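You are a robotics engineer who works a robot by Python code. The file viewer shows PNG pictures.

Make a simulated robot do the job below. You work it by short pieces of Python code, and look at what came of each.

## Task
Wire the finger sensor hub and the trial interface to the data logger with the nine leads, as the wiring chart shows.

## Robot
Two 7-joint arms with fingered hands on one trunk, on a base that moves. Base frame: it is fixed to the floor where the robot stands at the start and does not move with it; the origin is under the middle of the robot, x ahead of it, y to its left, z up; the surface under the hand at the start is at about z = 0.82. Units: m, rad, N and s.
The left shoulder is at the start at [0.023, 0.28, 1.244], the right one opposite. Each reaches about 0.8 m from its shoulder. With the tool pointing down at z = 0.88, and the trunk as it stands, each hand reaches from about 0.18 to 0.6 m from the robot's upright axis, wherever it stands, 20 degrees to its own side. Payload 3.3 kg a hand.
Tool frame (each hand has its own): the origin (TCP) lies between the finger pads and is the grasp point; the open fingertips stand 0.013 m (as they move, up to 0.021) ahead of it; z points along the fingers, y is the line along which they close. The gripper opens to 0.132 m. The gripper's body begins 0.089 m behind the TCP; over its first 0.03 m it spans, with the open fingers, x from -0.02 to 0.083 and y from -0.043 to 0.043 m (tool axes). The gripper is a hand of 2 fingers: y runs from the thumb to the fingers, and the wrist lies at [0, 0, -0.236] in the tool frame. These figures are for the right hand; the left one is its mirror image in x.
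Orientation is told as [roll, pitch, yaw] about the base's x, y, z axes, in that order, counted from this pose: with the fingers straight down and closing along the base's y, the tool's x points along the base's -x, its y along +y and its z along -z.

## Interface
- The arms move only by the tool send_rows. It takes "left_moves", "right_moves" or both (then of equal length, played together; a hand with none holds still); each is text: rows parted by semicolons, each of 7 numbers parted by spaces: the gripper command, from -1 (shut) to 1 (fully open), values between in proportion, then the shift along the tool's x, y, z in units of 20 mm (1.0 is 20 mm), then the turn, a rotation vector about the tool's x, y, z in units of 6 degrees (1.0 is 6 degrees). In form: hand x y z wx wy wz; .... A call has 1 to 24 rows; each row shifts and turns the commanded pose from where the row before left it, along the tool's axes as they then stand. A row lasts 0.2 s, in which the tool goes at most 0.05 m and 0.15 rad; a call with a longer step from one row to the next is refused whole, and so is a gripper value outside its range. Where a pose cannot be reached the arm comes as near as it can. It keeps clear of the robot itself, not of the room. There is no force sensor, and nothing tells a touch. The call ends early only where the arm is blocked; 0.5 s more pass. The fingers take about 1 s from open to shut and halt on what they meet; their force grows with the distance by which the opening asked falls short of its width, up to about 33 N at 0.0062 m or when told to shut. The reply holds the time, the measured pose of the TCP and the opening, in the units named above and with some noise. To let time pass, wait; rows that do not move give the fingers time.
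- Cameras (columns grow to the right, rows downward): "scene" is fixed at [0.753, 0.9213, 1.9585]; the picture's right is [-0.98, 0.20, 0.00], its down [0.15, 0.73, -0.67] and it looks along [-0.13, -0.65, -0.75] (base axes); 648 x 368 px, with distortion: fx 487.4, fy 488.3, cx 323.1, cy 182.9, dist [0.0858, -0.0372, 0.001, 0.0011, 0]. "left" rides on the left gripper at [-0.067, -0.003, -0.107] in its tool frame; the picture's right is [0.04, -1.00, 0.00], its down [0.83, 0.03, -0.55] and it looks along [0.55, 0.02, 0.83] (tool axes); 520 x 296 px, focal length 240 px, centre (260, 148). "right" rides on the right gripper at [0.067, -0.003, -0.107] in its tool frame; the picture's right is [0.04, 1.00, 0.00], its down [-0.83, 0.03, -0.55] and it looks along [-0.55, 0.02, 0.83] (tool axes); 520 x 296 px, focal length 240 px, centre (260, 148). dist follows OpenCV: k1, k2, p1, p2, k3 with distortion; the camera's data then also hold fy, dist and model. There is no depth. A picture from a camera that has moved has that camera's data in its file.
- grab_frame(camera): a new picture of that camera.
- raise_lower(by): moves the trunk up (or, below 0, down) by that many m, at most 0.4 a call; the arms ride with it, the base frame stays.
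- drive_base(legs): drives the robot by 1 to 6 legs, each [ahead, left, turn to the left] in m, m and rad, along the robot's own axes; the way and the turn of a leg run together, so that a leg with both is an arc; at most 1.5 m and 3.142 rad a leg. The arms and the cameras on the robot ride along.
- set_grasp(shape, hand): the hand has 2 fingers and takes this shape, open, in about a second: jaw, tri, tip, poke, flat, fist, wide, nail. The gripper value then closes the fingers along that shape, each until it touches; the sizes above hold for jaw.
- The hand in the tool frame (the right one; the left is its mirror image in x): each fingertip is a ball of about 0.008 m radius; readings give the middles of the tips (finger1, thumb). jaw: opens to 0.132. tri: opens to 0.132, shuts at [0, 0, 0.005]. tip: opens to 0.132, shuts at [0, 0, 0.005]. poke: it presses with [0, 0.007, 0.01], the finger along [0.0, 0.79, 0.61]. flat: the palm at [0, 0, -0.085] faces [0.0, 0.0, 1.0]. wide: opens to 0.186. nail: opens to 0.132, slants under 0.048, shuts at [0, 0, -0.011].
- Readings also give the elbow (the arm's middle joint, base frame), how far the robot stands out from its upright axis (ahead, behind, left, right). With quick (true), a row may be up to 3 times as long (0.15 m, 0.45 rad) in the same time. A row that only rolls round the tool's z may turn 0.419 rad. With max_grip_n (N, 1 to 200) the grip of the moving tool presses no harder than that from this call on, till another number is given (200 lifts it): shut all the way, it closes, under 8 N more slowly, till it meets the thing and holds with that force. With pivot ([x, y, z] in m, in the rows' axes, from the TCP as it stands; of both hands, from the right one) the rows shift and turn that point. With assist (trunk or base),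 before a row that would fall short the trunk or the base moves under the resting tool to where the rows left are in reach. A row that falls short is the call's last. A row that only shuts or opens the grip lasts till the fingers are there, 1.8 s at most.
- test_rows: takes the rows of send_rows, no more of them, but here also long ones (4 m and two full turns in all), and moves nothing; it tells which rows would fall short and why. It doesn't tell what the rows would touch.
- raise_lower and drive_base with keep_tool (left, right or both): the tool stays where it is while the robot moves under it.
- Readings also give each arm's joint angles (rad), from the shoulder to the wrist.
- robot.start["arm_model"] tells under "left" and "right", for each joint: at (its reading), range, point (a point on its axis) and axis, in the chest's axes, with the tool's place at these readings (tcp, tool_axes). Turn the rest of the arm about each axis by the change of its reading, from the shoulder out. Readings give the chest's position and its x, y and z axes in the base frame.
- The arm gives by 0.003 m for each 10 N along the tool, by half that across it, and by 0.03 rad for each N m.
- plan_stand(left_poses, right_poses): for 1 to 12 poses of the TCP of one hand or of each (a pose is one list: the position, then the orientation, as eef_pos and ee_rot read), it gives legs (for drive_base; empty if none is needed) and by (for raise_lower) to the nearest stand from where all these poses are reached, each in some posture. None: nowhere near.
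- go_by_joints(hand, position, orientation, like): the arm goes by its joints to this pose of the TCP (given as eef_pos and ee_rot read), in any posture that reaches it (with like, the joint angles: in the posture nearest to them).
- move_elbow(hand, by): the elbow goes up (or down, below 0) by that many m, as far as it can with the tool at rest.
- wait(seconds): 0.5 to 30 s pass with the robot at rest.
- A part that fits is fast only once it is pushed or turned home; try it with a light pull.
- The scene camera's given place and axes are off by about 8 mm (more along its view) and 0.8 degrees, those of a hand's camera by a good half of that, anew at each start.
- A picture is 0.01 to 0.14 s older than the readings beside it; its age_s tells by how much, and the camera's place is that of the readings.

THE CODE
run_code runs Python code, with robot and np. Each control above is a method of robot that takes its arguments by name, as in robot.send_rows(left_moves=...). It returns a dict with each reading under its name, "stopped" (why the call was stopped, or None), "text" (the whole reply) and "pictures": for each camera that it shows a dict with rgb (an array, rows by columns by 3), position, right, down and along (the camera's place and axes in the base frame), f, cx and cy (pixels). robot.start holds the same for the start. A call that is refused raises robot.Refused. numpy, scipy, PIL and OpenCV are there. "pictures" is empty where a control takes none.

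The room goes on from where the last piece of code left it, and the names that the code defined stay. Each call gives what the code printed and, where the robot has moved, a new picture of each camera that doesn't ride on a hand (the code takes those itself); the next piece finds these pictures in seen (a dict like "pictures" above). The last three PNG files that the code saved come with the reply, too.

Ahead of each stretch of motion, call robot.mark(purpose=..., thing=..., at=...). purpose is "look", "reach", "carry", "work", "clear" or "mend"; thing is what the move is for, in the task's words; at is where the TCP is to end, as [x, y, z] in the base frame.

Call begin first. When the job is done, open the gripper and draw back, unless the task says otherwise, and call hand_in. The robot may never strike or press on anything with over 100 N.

Request:
begin()

```text
The code runs in /workdir/runs/start0.
clock: 0.0
left_eef_pos: [0.2433, 0.421, 1.1094]
left_ee_rot: [-0.001, 0.002, 0.001]
left_grip_width: 0.1321
left_shape: jaw
left_fingertips: [[0.0004, 0.0746, 0.005], [-0.0002, -0.0749, 0.005]]
left_joint angles: [0.065, 2.25, 0.239, 2.297, -1.253, 0.672, -2.236]
left_elbow: [0.0405, 0.5032, 1.4332]
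right_eef_pos: [0.3618, -0.191, 1.1618]
right_ee_rot: [0.001, 0.0, 0.002]
right_grip_width: 0.1319
right_shape: jaw
right_fingertips: [[-0.0005, 0.0735, 0.0055], [-0.0003, -0.0732, 0.0045]]
right_joint angles: [2.426, 0.349, -1.911, 1.719, -1.45, 0.766, 1.278]
right_elbow: [0.2179, -0.3546, 1.4459]
trunk travel left (down, up): [-0.525, 0.236]
robot x, y, heading: [-0.001, 0.001, -0.002]
stands out: [0.408, 0.28, 0.58, 0.418]
chest position: [0.007, 0.0004, 1.2434]
chest axes: [[0.9999, 0.0, -0.0173], [0.0, 1.0, -0.0011], [0.0173, 0.0011, 0.9999]]
at 0 s; pictures: scene
```

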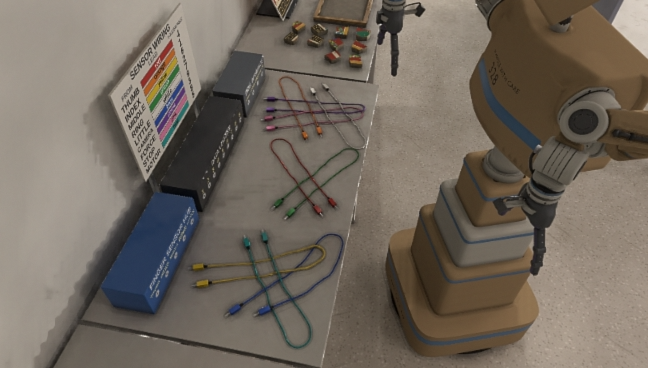

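```python
from PIL import Image
import cv2, os
print(robot.start.keys())
print(robot.start['arm_model'])
def save(p,name,s=2,crop=None):
    im=p['rgb'] if isinstance(p,dict) else p
    if crop: im=im[crop[1]:crop[3],crop[0]:crop[2]]
    Image.fromarray(cv2.resize(im,None,fx=s,fy=s,interpolation=cv2.INTER_CUBIC)).save(name)
P={}
for c in ['scene','left','right']:
    r=robot.grab_frame(camera=c)
    P[c]=r['pictures'][c]
    print({k:v for k,v in P[c].items() if k!='rgb'})
    save(P[c],c+'.png',3 if c=='scene' else 2)
print(r['text'])
```

```text
dict_keys(['stopped', 'text', 'clock', 'left_eef_pos', 'left_ee_rot', 'left_grip_width', 'left_shape', 'left_fingertips', 'left_joint angles', 'left_elbow', 'right_eef_pos', 'right_ee_rot', 'right_grip_width', 'right_shape', 'right_fingertips', 'right_joint angles', 'right_elbow', 'trunk travel left (down, up)', 'robot x, y, heading', 'stands out', 'chest position', 'chest axes', 'pictures', 'arm_model'])
{'left': {'at': [0.06423, 2.25008, 0.23981, 2.2972, -1.25384, 0.67213, -2.23507], 'range': [[-1.15192, 2.96706], [-0.40143, 2.56563], [-2.56563, 2.56563], [0.03491, 2.51327], [-1.46608, 1.46608], [-2.00713, 2.00713], [-3.00197, 3.00197]], 'point': [[0.0167, 0.2128, 0.0011], [0.0167, 0.2789, 0.0012], [0.013, 0.3468, 0.056], [0.0316, 0.501, 0.191], [0.1958, 0.3903, 0.1633], [0.2316, 0.4175, 0.1086], [0.2326, 0.4176, 0.0536]], 'axis': [[0.0, -1.0, -0.0011], [0.9978, -0.0001, 0.0668], [0.042, -0.7774, -0.6276], [0.2875, 0.611, -0.7376], [-0.6042, -0.4818, -0.6346], [-0.6165, 0.7873, -0.0108], [-0.0188, -0.0011, 0.9998]], 'slides': [False, False, False, False, False, False, False], 'tcp': [0.236, 0.4178, -0.1277], 'tool_axes': [[-0.9998, -0.0001, -0.0188], [-0.0001, 1.0, 0.0011], [0.0188, 0.0011, -0.9998]]}, 'right': {'at': [2.42566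, 0.34959, -1.91166, 1.71828, -1.45019, 0.76603, 1.27758], 'range': [[-1.15192, 2.96706], [-0.40143, 2.56563], [-2.56563, 2.56563], [0.03491, 2.51327], [-1.46608, 1.46608], [-2.00713, 2.00713], [-3.00197, 3.00197]], 'point': [[0.0167, -0.2155, 0.0007], [0.0167, -0.2815, 0.0006], [0.0704, -0.3115, 0.0626], [0.2089, -0.3564, 0.2081], [0.301, -0.179, 0.2126], [0.349, -0.1931, 0.1625], [0.35, -0.193, 0.1075]], 'axis': [[0.0, -1.0, -0.0011], [0.7562, 0.0007, -0.6543], [0.6148, -0.3433, 0.7101], [-0.6377, 0.3134, 0.7036], [0.6763, -0.2094, 0.7062], [0.2892, 0.9572, 0.0069], [0.0194, 0.0013, -0.9998]], 'slides': [False, False, False, False, False, False, False], 'tcp': [0.3536, -0.1928, -0.0738], 'tool_axes': [[-0.9998, 0.0002, -0.0194], [0.0002, 1.0, 0.0013], [0.0194, 0.0013, -0.9998]]}}
{'position': array([0.753 , 0.9213, 1.9585]), 'right': array([-0.9808,  0.1951,  0.    ]), 'down': array([ 0.1454,  0.7313, -0.6664]), 'along': array([-0.13  , -0.6536, -0.7456]), 'f': 487.4, 'cx': 323.1, 'cy': 182.9, 'fy': 488.3, 'dist': array([ 0.0858, -0.0372,  0.001 ,  0.0011,  0.    ]), 'model': 'radial', 'age_s': 0.014}
{'position': array([0.3098, 0.4174, 1.2173]), 'right': array([-0.0384, -0.9993,  0.0031]), 'down': array([-0.832 ,  0.0337,  0.5538]), 'along': array([-0.5535,  0.0187, -0.8326]), 'f': 240.5, 'cx': 260.0, 'cy': 148.0, 'age_s': 0.032}
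{'position': array([ 0.2934, -0.1927,  1.2696]), 'right': array([-0.0403,  0.9992, -0.0015]), 'down': array([0.8328, 0.0344, 0.5526]), 'along': array([ 0.5522,  0.021 , -0.8335]), 'f': 240.5, 'cx': 260.0, 'cy': 148.0, 'age_s': 0.017}
taken
at 0 s; pictures: scene.png, left.png, right.png
```

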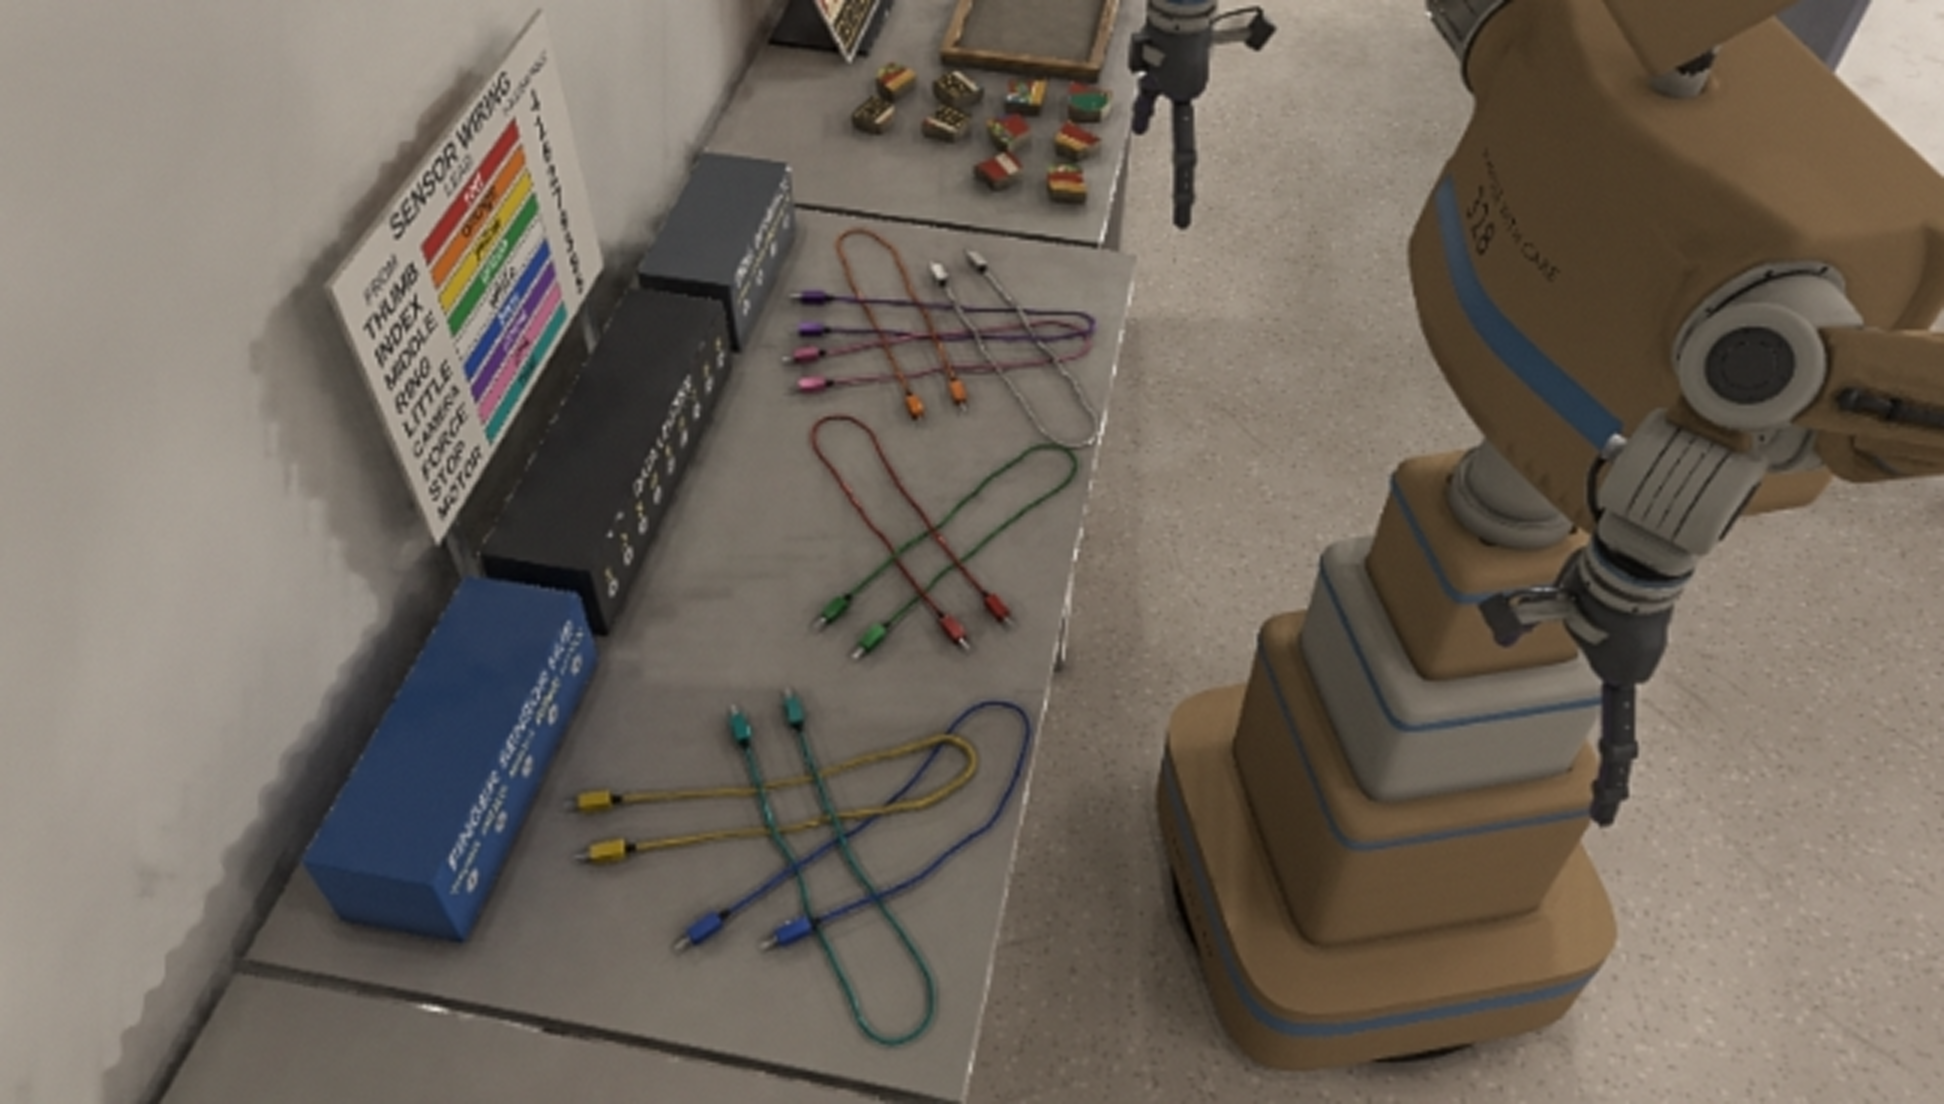

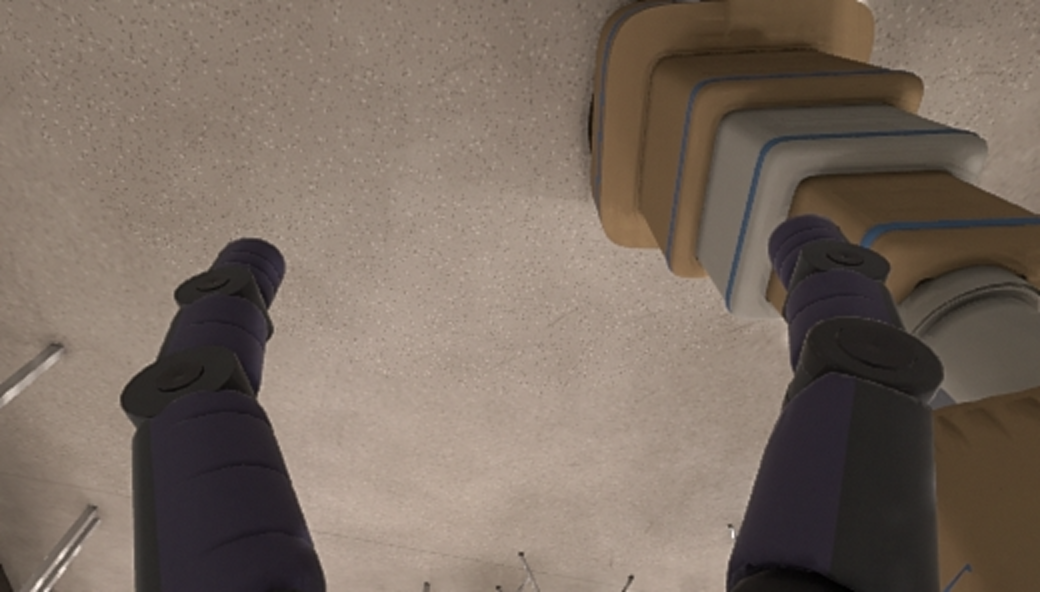

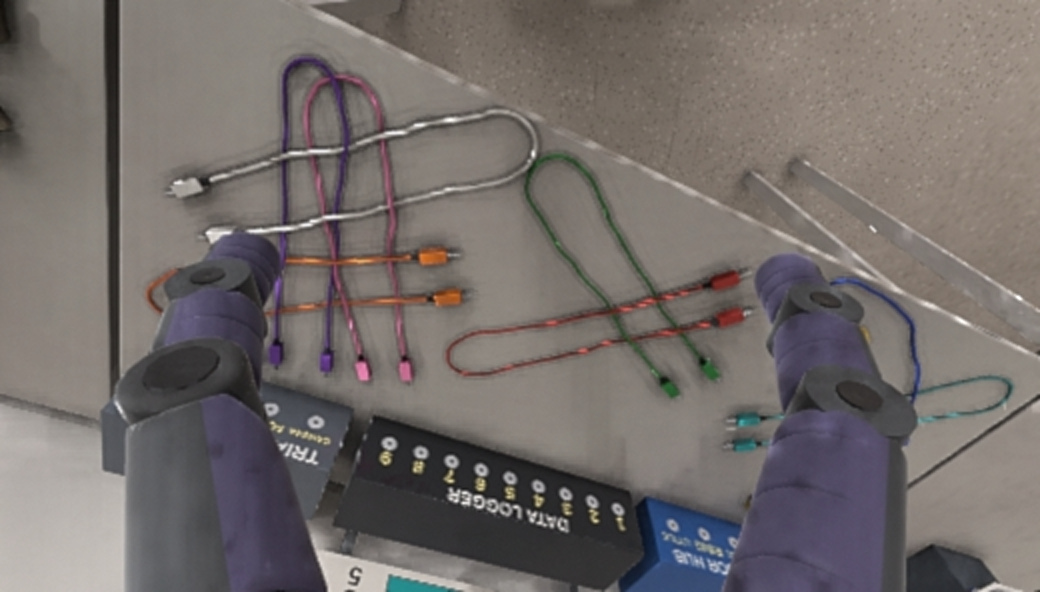

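```python
from scipy.spatial.transform import Rotation as Rot
np.set_printoptions(precision=4,suppress=True,linewidth=160)
def avg(c,n=6):
    ps=[robot.grab_frame(camera=c)['pictures'][c] for i in range(n)]
    p=dict(ps[-1]); p['rgb']=np.mean([q['rgb'].astype(float) for q in ps],0).round().astype(np.uint8)
    for k in ['position','right','down','along']:
        p[k]=np.mean([q[k] for q in ps],0)
    return p
def Rc(p): 
    R=np.array([p['right'],p['down'],p['along']]); u,s,v=np.linalg.svd(R); return u@v
def Kc(p): return np.array([[p['f'],0,p['cx']],[0,p.get('fy',p['f']),p['cy']],[0,0,1.]])
def proj(p,X):
    X=np.atleast_2d(X).astype(float); c=(X-p['position'])@Rc(p).T
    x=c[:,0]/c[:,2]; y=c[:,1]/c[:,2]
    if 'dist' in p:
        k1,k2,p1,p2,k3=p['dist']; r2=x*x+y*y; g=1+k1*r2+k2*r2**2+k3*r2**3
        x,y=x*g+2*p1*x*y+p2*(r2+2*x*x), y*g+p1*(r2+2*y*y)+2*p2*x*y
    return np.c_[p['f']*x+p['cx'],p.get('fy',p['f'])*y+p['cy']]
def ray(p,uv):
    uv=np.atleast_2d(uv).astype(float)
    n=cv2.undistortPoints(uv[:,None,:],Kc(p),p.get('dist',np.zeros(5)))[:,0]
    d=np.c_[n,np.ones(len(n))]@Rc(p); return d/np.linalg.norm(d,axis=1)[:,None]
def onz(p,uv,z):
    d=ray(p,uv); t=(z-p['position'][2])/d[:,2]; return p['position']+d*t[:,None]
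def tri(obs):
    A=np.zeros((3,3));b=np.zeros(3)
    for p,uv in obs:
        d=ray(p,uv)[0]; M=np.eye(3)-np.outer(d,d); A+=M;b+=M@p['position']
    X=np.linalg.solve(A,b); return X,[np.linalg.norm(proj(p,X)[0]-uv) for p,uv in obs]
def top(p,z,xr,yr,res=0.001):
    xs=np.arange(xr[1],xr[0],-res); ys=np.arange(yr[1],yr[0],-res)
    X,Y=np.meshgrid(xs,ys,indexing='ij'); uv=proj(p,np.c_[X.ravel(),Y.ravel(),np.full(X.size,z)]).astype(np.float32)
    return cv2.remap(p['rgb'],uv[:,0].reshape(X.shape),uv[:,1].reshape(X.shape),cv2.INTER_CUBIC)
S0=avg('scene',10); R0=avg('right',10)
save(S0,'a.png',7,(100,0,220,200))
save(R0,'b.png',3.5)
Image.fromarray(top(S0,0.82,(0.2,1.2),(-0.8,0.8))).save('c.png')
```

```text
at 0 s; pictures: a.png, b.png, c.png
```

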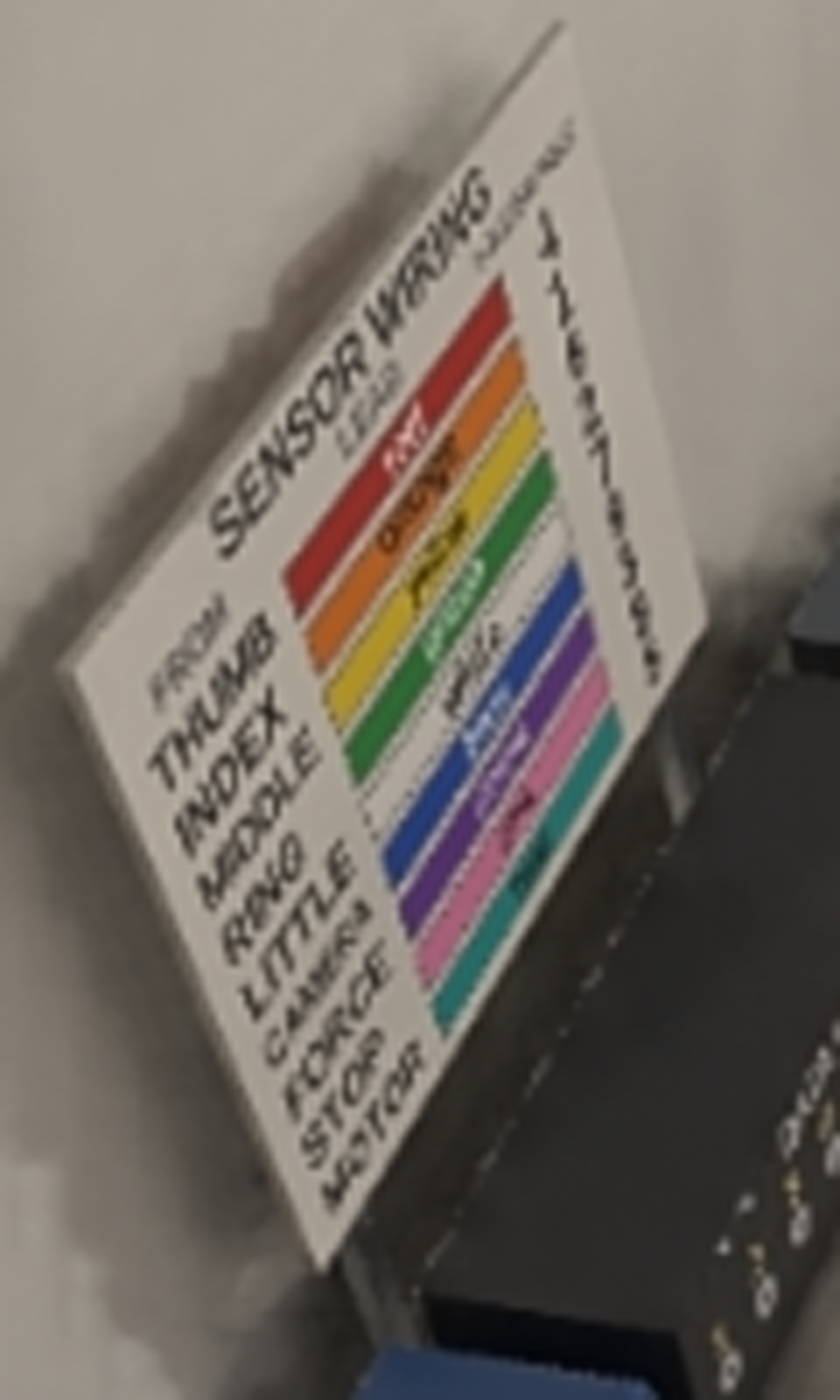

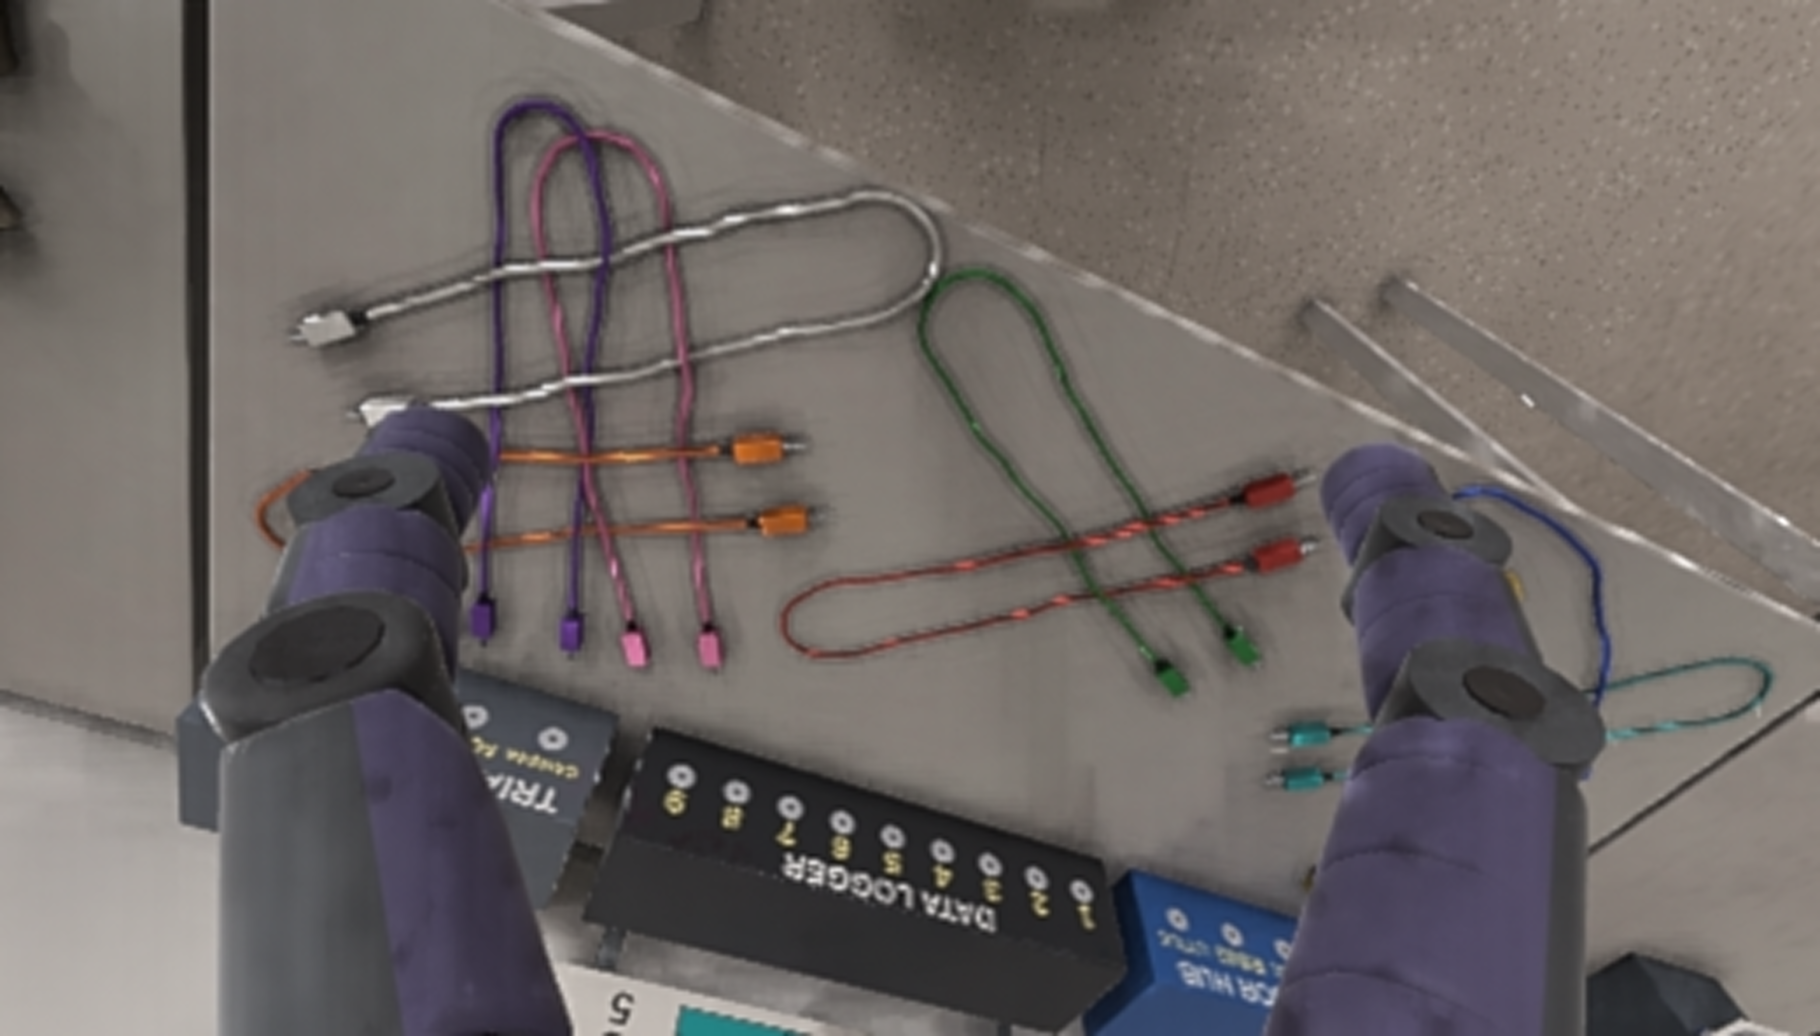

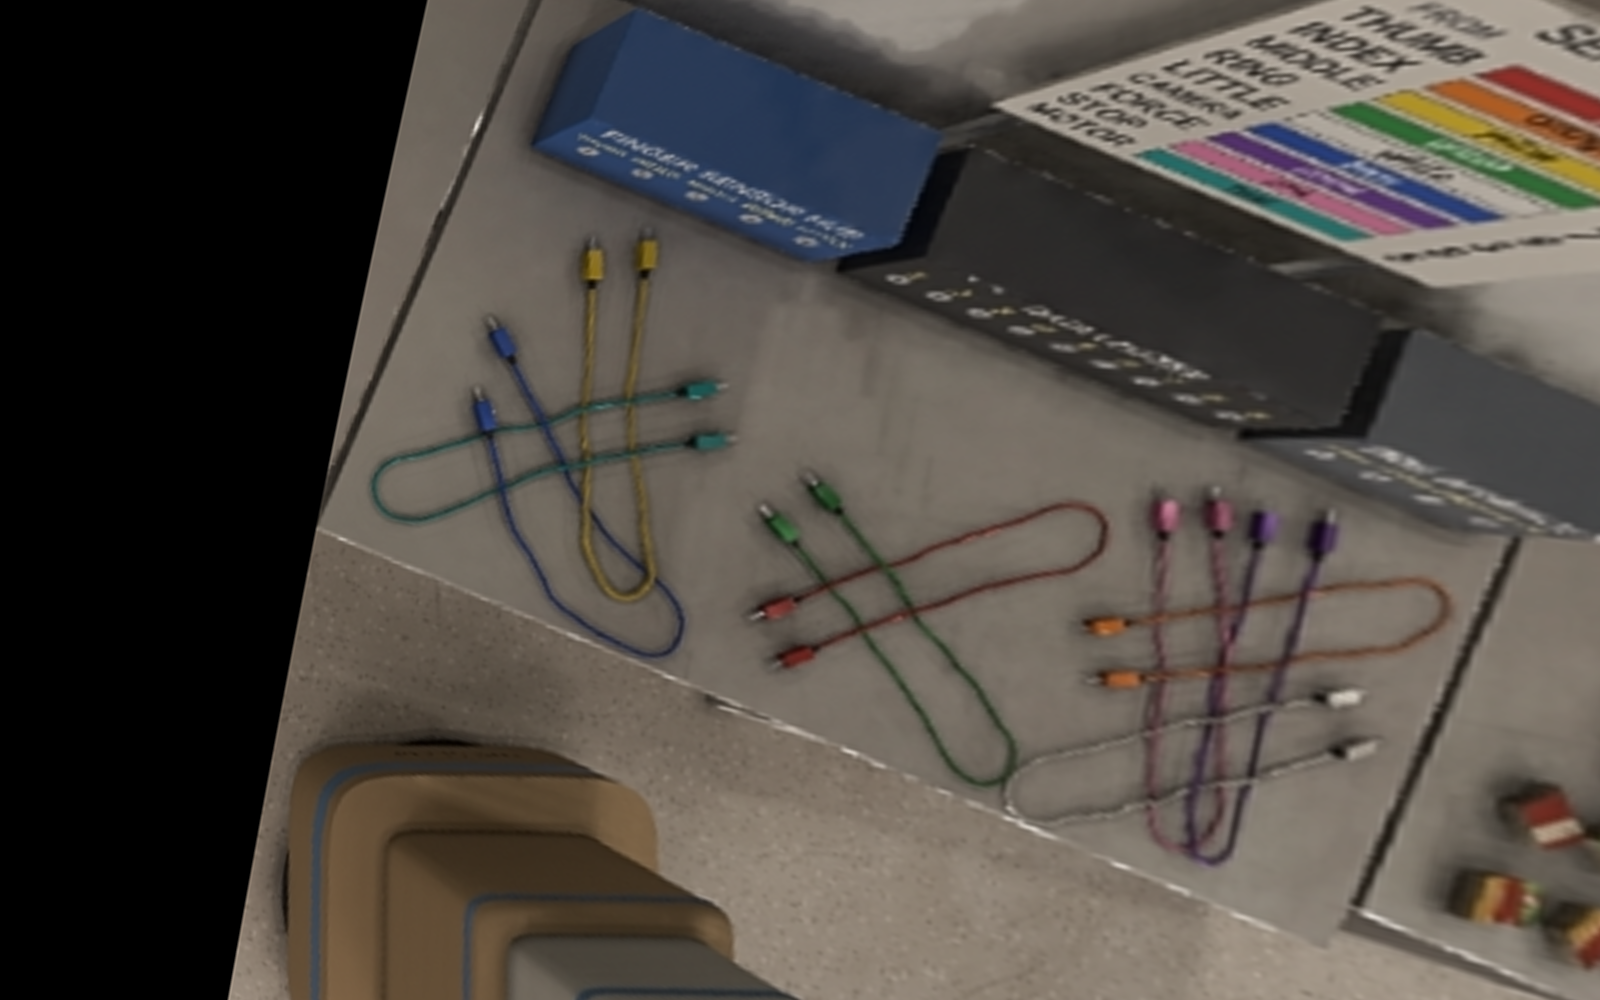

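```python
def zoom(p,box,s,name=None,step=10,pts=None):
    x0,y0,x1,y1=box
    im=p['rgb'] if isinstance(p,dict) else p
    M=np.array([[1/s,0,x0],[0,1/s,y0]],float)
    z=cv2.warpAffine(im,M,(int((x1-x0)*s),int((y1-y0)*s)),flags=cv2.INTER_CUBIC|cv2.WARP_INVERSE_MAP)
    z=np.ascontiguousarray(z)
    for x in range(int(np.ceil(x0/step)*step),int(x1),step):
        cv2.line(z,(int((x-x0)*s),0),(int((x-x0)*s),6),(0,255,255),1); cv2.putText(z,str(x),(int((x-x0)*s)-10,18),0,0.35,(0,255,255),1)
    for y in range(int(np.ceil(y0/step)*step),int(y1),step):
        cv2.line(z,(0,int((y-y0)*s)),(6,int((y-y0)*s)),(0,255,255),1); cv2.putText(z,str(y),(8,int((y-y0)*s)+4),0,0.35,(0,255,255),1)
    if pts is not None:
        for q in np.atleast_2d(pts):
            cv2.drawMarker(z,(int(round((q[0]-x0)*s)),int(round((q[1]-y0)*s))),(255,0,255),cv2.MARKER_CROSS,9,1)
    if name: Image.fromarray(z).save(name)
    return z
zoom(S0,(150,40,290,220),8,'a.png')
zoom(R0,(120,160,400,296),6,'b.png')
zoom(S0,(90,180,290,330),8,'c.png')
```

```text
at 0 s; pictures: a.png, b.png, c.png
```

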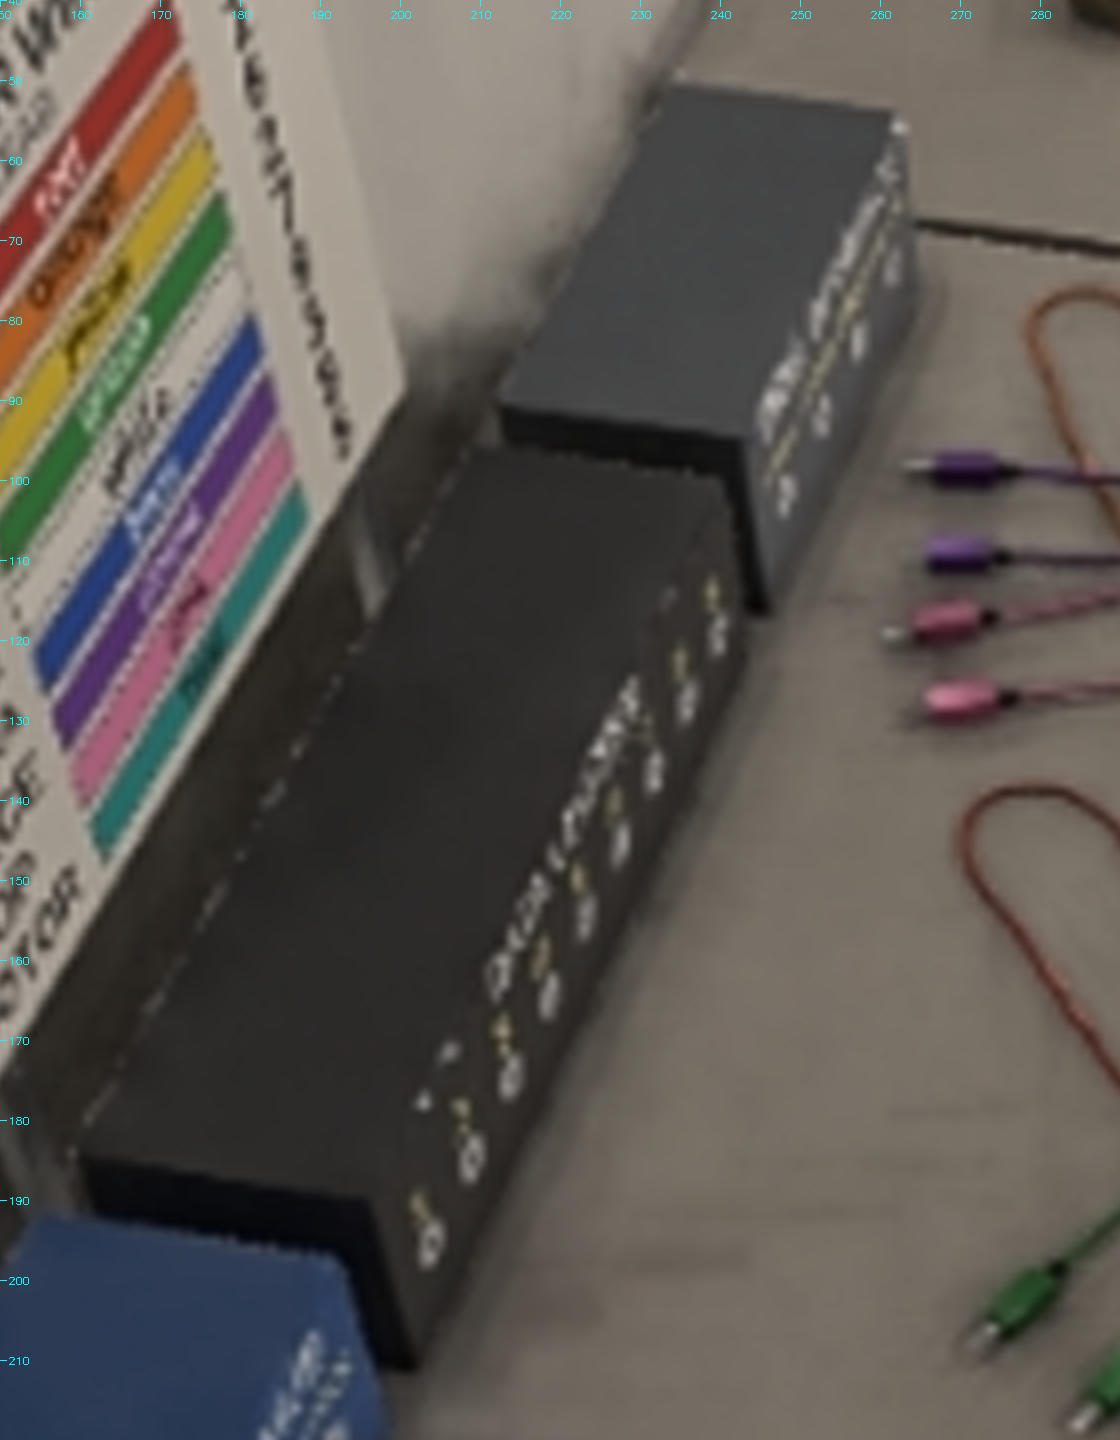

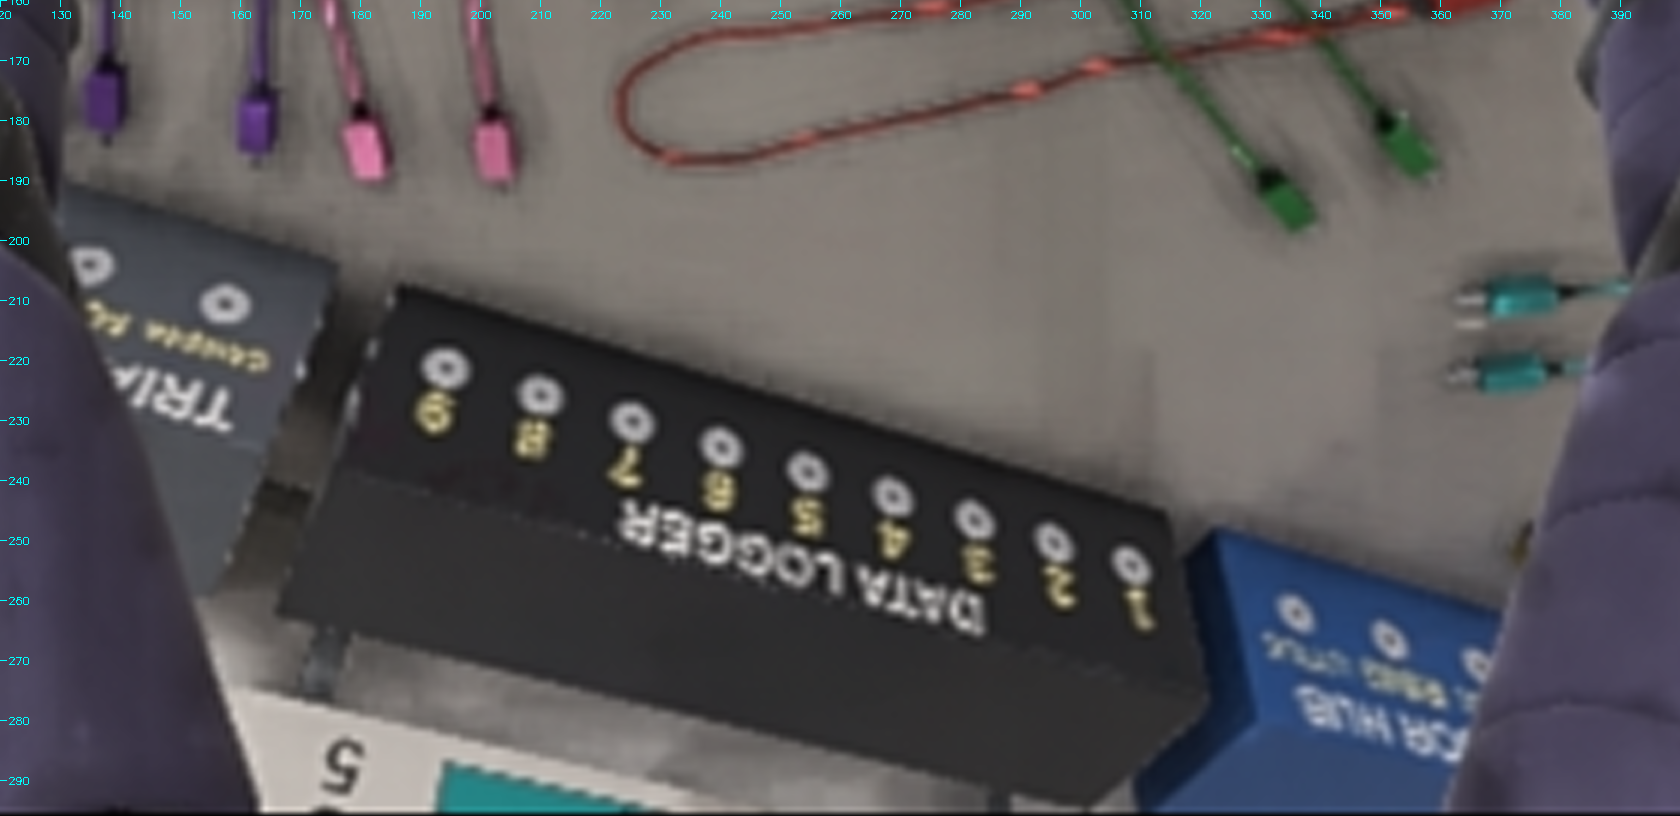

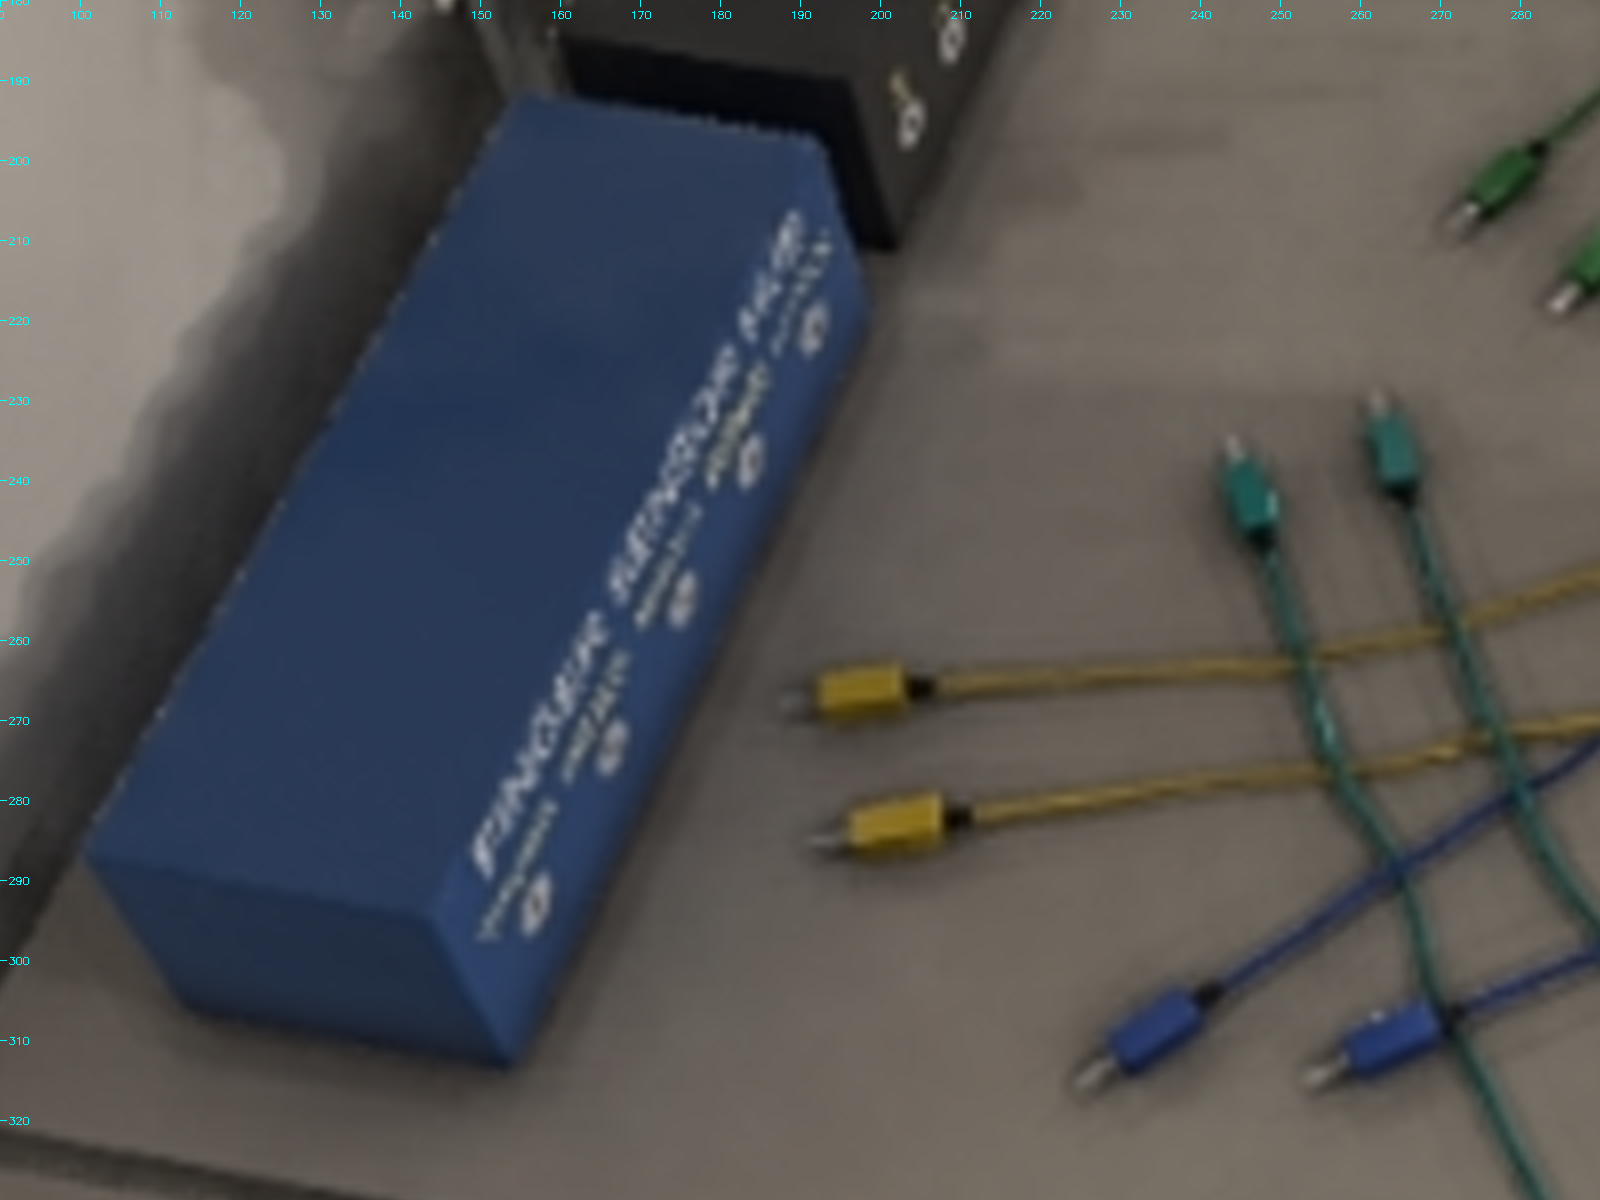

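```python
sa=lambda x,y:(150+x/8,40+y/8)
sb=lambda x,y:(120+x/6,160+y/6)
sc=lambda x,y:(90+x/8,180+y/8)
sockS={'1':sa(430,1245),'2':sa(471,1159),'3':sa(510,1076),'4':sa(548,996),'5':sa(585,917),'6':sa(620,843),'7':sa(654,772),'8':sa(686,702),'9':sa(718,634),
 'CAMERA':sa(786,494),'FORCE':sa(823,415),'STOP':sa(858,339),'MOTOR':sa(892,266),
 'LITTLE':sc(813,329),'RING':sc(750,461),'MIDDLE':sc(683,600),'INDEX':sc(612,749),'THUMB':sc(536,906)}
sockR={'1':sb(1131,566),'2':sb(1054,543),'3':sb(974,520),'4':sb(893,497),'5':sb(808,472),'6':sb(721,447),'7':sb(632,422),'8':sb(540,395),'9':sb(445,368),
 'CAMERA':sb(225,304),'FORCE':sb(91,265),'LITTLE':sb(1295,613),'RING':sb(1388,638)}
for k in sockR:
    X,e=tri([(S0,sockS[k]),(R0,sockR[k])]); print(k,X,np.round(e,2))
oth={'logBL':(sa(415,1368),sb(1168,512)),'logTL':(sa(370,1198),sb(1208,692)),'logTR':(sa(720,480),sb(325,465)),'hubBR':(sc(868,310),sb(1218,528)),'hubTR':(sc(820,140),sb(1258,718)),
'pink1':(sa(963,698),sb(494,152)),'pink2':(sa(948,622),sb(365,149)),'pur1':(sa(960,555),sb(257,124)),'pur2':(sa(967,470),sb(105,98)),'green1':(sc(1505,182),sb(1287,205)),'teal1':(sc(1248,495),sb(1512,374)),'teal2':(sc(1392,450),sb(1522,297))}
for k,(a,b) in oth.items():
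    X,e=tri([(S0,a),(R0,b)]); print(k,X,np.round(e,2))
for k in sockS: print(k,onz(S0,sockS[k],0.853))
```

```text
1 [ 0.9087 -0.0372  0.8784] [2.34 2.46]
2 [ 0.8924 -0.0753  0.8787] [2.41 2.63]
3 [ 0.8764 -0.1137  0.8791] [2.44 2.76]
4 [ 0.8601 -0.1514  0.8801] [2.48 2.92]
5 [ 0.8435 -0.1899  0.8809] [2.6  3.18]
6 [ 0.8275 -0.2279  0.8814] [2.62 3.33]
7 [ 0.8114 -0.2654  0.8822] [2.6  3.43]
8 [ 0.7954 -0.3032  0.8828] [2.73 3.76]
9 [ 0.7791 -0.3408  0.884 ] [2.81 4.02]
CAMERA [ 0.743  -0.4229  0.8858] [2.89 4.55]
FORCE [ 0.722  -0.47    0.8877] [3.1  5.19]
LITTLE [0.9445 0.0478 0.8772] [2.29 2.22]
RING [0.9661 0.0986 0.8759] [2.37 2.18]
logBL [ 0.9207 -0.0114  0.8418] [2.55 2.54]
logTL [ 0.919  -0.0118  0.9328] [3.13 3.38]
logTR [ 0.7693 -0.3721  0.9377] [2.82 4.51]
hubBR [0.9311 0.0153 0.8424] [2.44 2.37]
hubTR [0.9308 0.0135 0.935 ] [2.2  2.32]
pink1 [ 0.6829 -0.316   0.8569] [2.17 3.2 ]
pink2 [ 0.6835 -0.3657  0.8564] [2.07 3.17]
pur1 [ 0.6727 -0.4059  0.8573] [2.38 3.79]
pur2 [ 0.6625 -0.4616  0.8574] [2.55 4.28]
green1 [0.7024 0.0015 0.8478] [1.09 1.33]
teal1 [0.8055 0.1232 0.8462] [2.16 2.22]
teal2 [0.7555 0.113  0.8459] [1.8  1.96]
1 [[ 0.9166 -0.0674  0.853 ]]
2 [[ 0.9001 -0.1073  0.853 ]]
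3 [[ 0.8837 -0.1475  0.853 ]]
4 [[ 0.8671 -0.1877  0.853 ]]
5 [[ 0.8502 -0.2289  0.853 ]]
6 [[ 0.8337 -0.269   0.853 ]]
7 [[ 0.817  -0.3088  0.853 ]]
8 [[ 0.8006 -0.3495  0.853 ]]
9 [[ 0.7837 -0.3904  0.853 ]]
CAMERA [[ 0.7461 -0.479   0.853 ]]
FORCE [[ 0.7242 -0.5319  0.853 ]]
STOP [[ 0.7025 -0.5851  0.853 ]]
MOTOR [[ 0.6806 -0.6382  0.853 ]]
LITTLE [[0.9531 0.0215 0.853 ]]
RING [[0.9751 0.0748 0.853 ]]
MIDDLE [[0.997  0.1276 0.853 ]]
INDEX [[1.0188 0.181  0.853 ]]
THUMB [[1.0406 0.2337 0.853 ]]
at 0 s; pictures: none, as the robot has not moved
```

```python
zs=np.arange(0,1.31,0.1)
pts=np.vstack([proj(S0,[[d,0,z] for z in zs]) for d in (0,0.1,0.2,0.3)])
zoom(S0,(360,0,648,368),4,'a.png',20,pts)
TH=np.radians(-22.4)
nv=np.array([np.cos(TH),np.sin(TH),0]); uv_=np.array([-np.sin(TH),np.cos(TH),0]); zv=np.array([0,0,1.])
def W(n,u,z): return n*nv+u*uv_+z*zv
def T(X): X=np.asarray(X); return np.stack([X@nv,X@uv_,X[...,2]],-1)
R00=np.diag([-1,1,-1.])
def rpy2R(r): return Rot.from_euler('xyz',r).as_matrix()@R00
def R2rpy(R): return Rot.from_matrix(R@R00.T).as_euler('xyz')
def toolR(hand,head,tilt):
    # head: heading of the plug's pin (base frame, rad); tilt: fingers lean toward the pin
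    R=Rot.from_euler('z',head).as_matrix()@Rot.from_euler('y',-tilt).as_matrix()@R00
    if hand=='left': R=R@np.diag([-1,-1,1.])
    return R
def pose(hand,n,u,z,hd=0,tilt=25): return list(map(float,list(W(n,u,z))+list(R2rpy(toolR(hand,TH+np.radians(hd),np.radians(tilt))))))
print(toolR('right',0,0.4),toolR('left',0,0.4))
for hand,us in [('right',[0.13]),('right',[0.3,-0.03]),('right',[0.3,-0.29]),('left',[0.62,0.3]),('left',[0.62,0.13])]:
    try:
        r=robot.plan_stand(**{hand+'_poses':[pose(hand,0.845,u,0.87) for u in us]}); print(hand,us,r['text'])
    except Exception as e: print(e)
```

```text
[[-0.9211  0.      0.3894]
 [ 0.      1.      0.    ]
 [-0.3894  0.     -0.9211]] [[ 0.9211  0.      0.3894]
 [ 0.     -1.      0.    ]
 [ 0.3894  0.     -0.9211]]
right [0.13] legs: [[0.3, 0.075, 0.0]]
by: 0.0
right [0.3, -0.03] legs: [[0.375, 0.15, 0.0]]
by: 0.0
right [0.3, -0.29] legs: [[0.375, 0.075, 0.0]]
by: -0.1
left [0.62, 0.3] legs: [[0.375, 0.0, 0.0], [0.0, 0.0, -0.262]]
by: -0.1
left [0.62, 0.13] legs: [[0.375, 0.0, 0.0], [0.0, 0.0, -0.524]]
by: -0.1
at 0 s; pictures: scene, a.png
```

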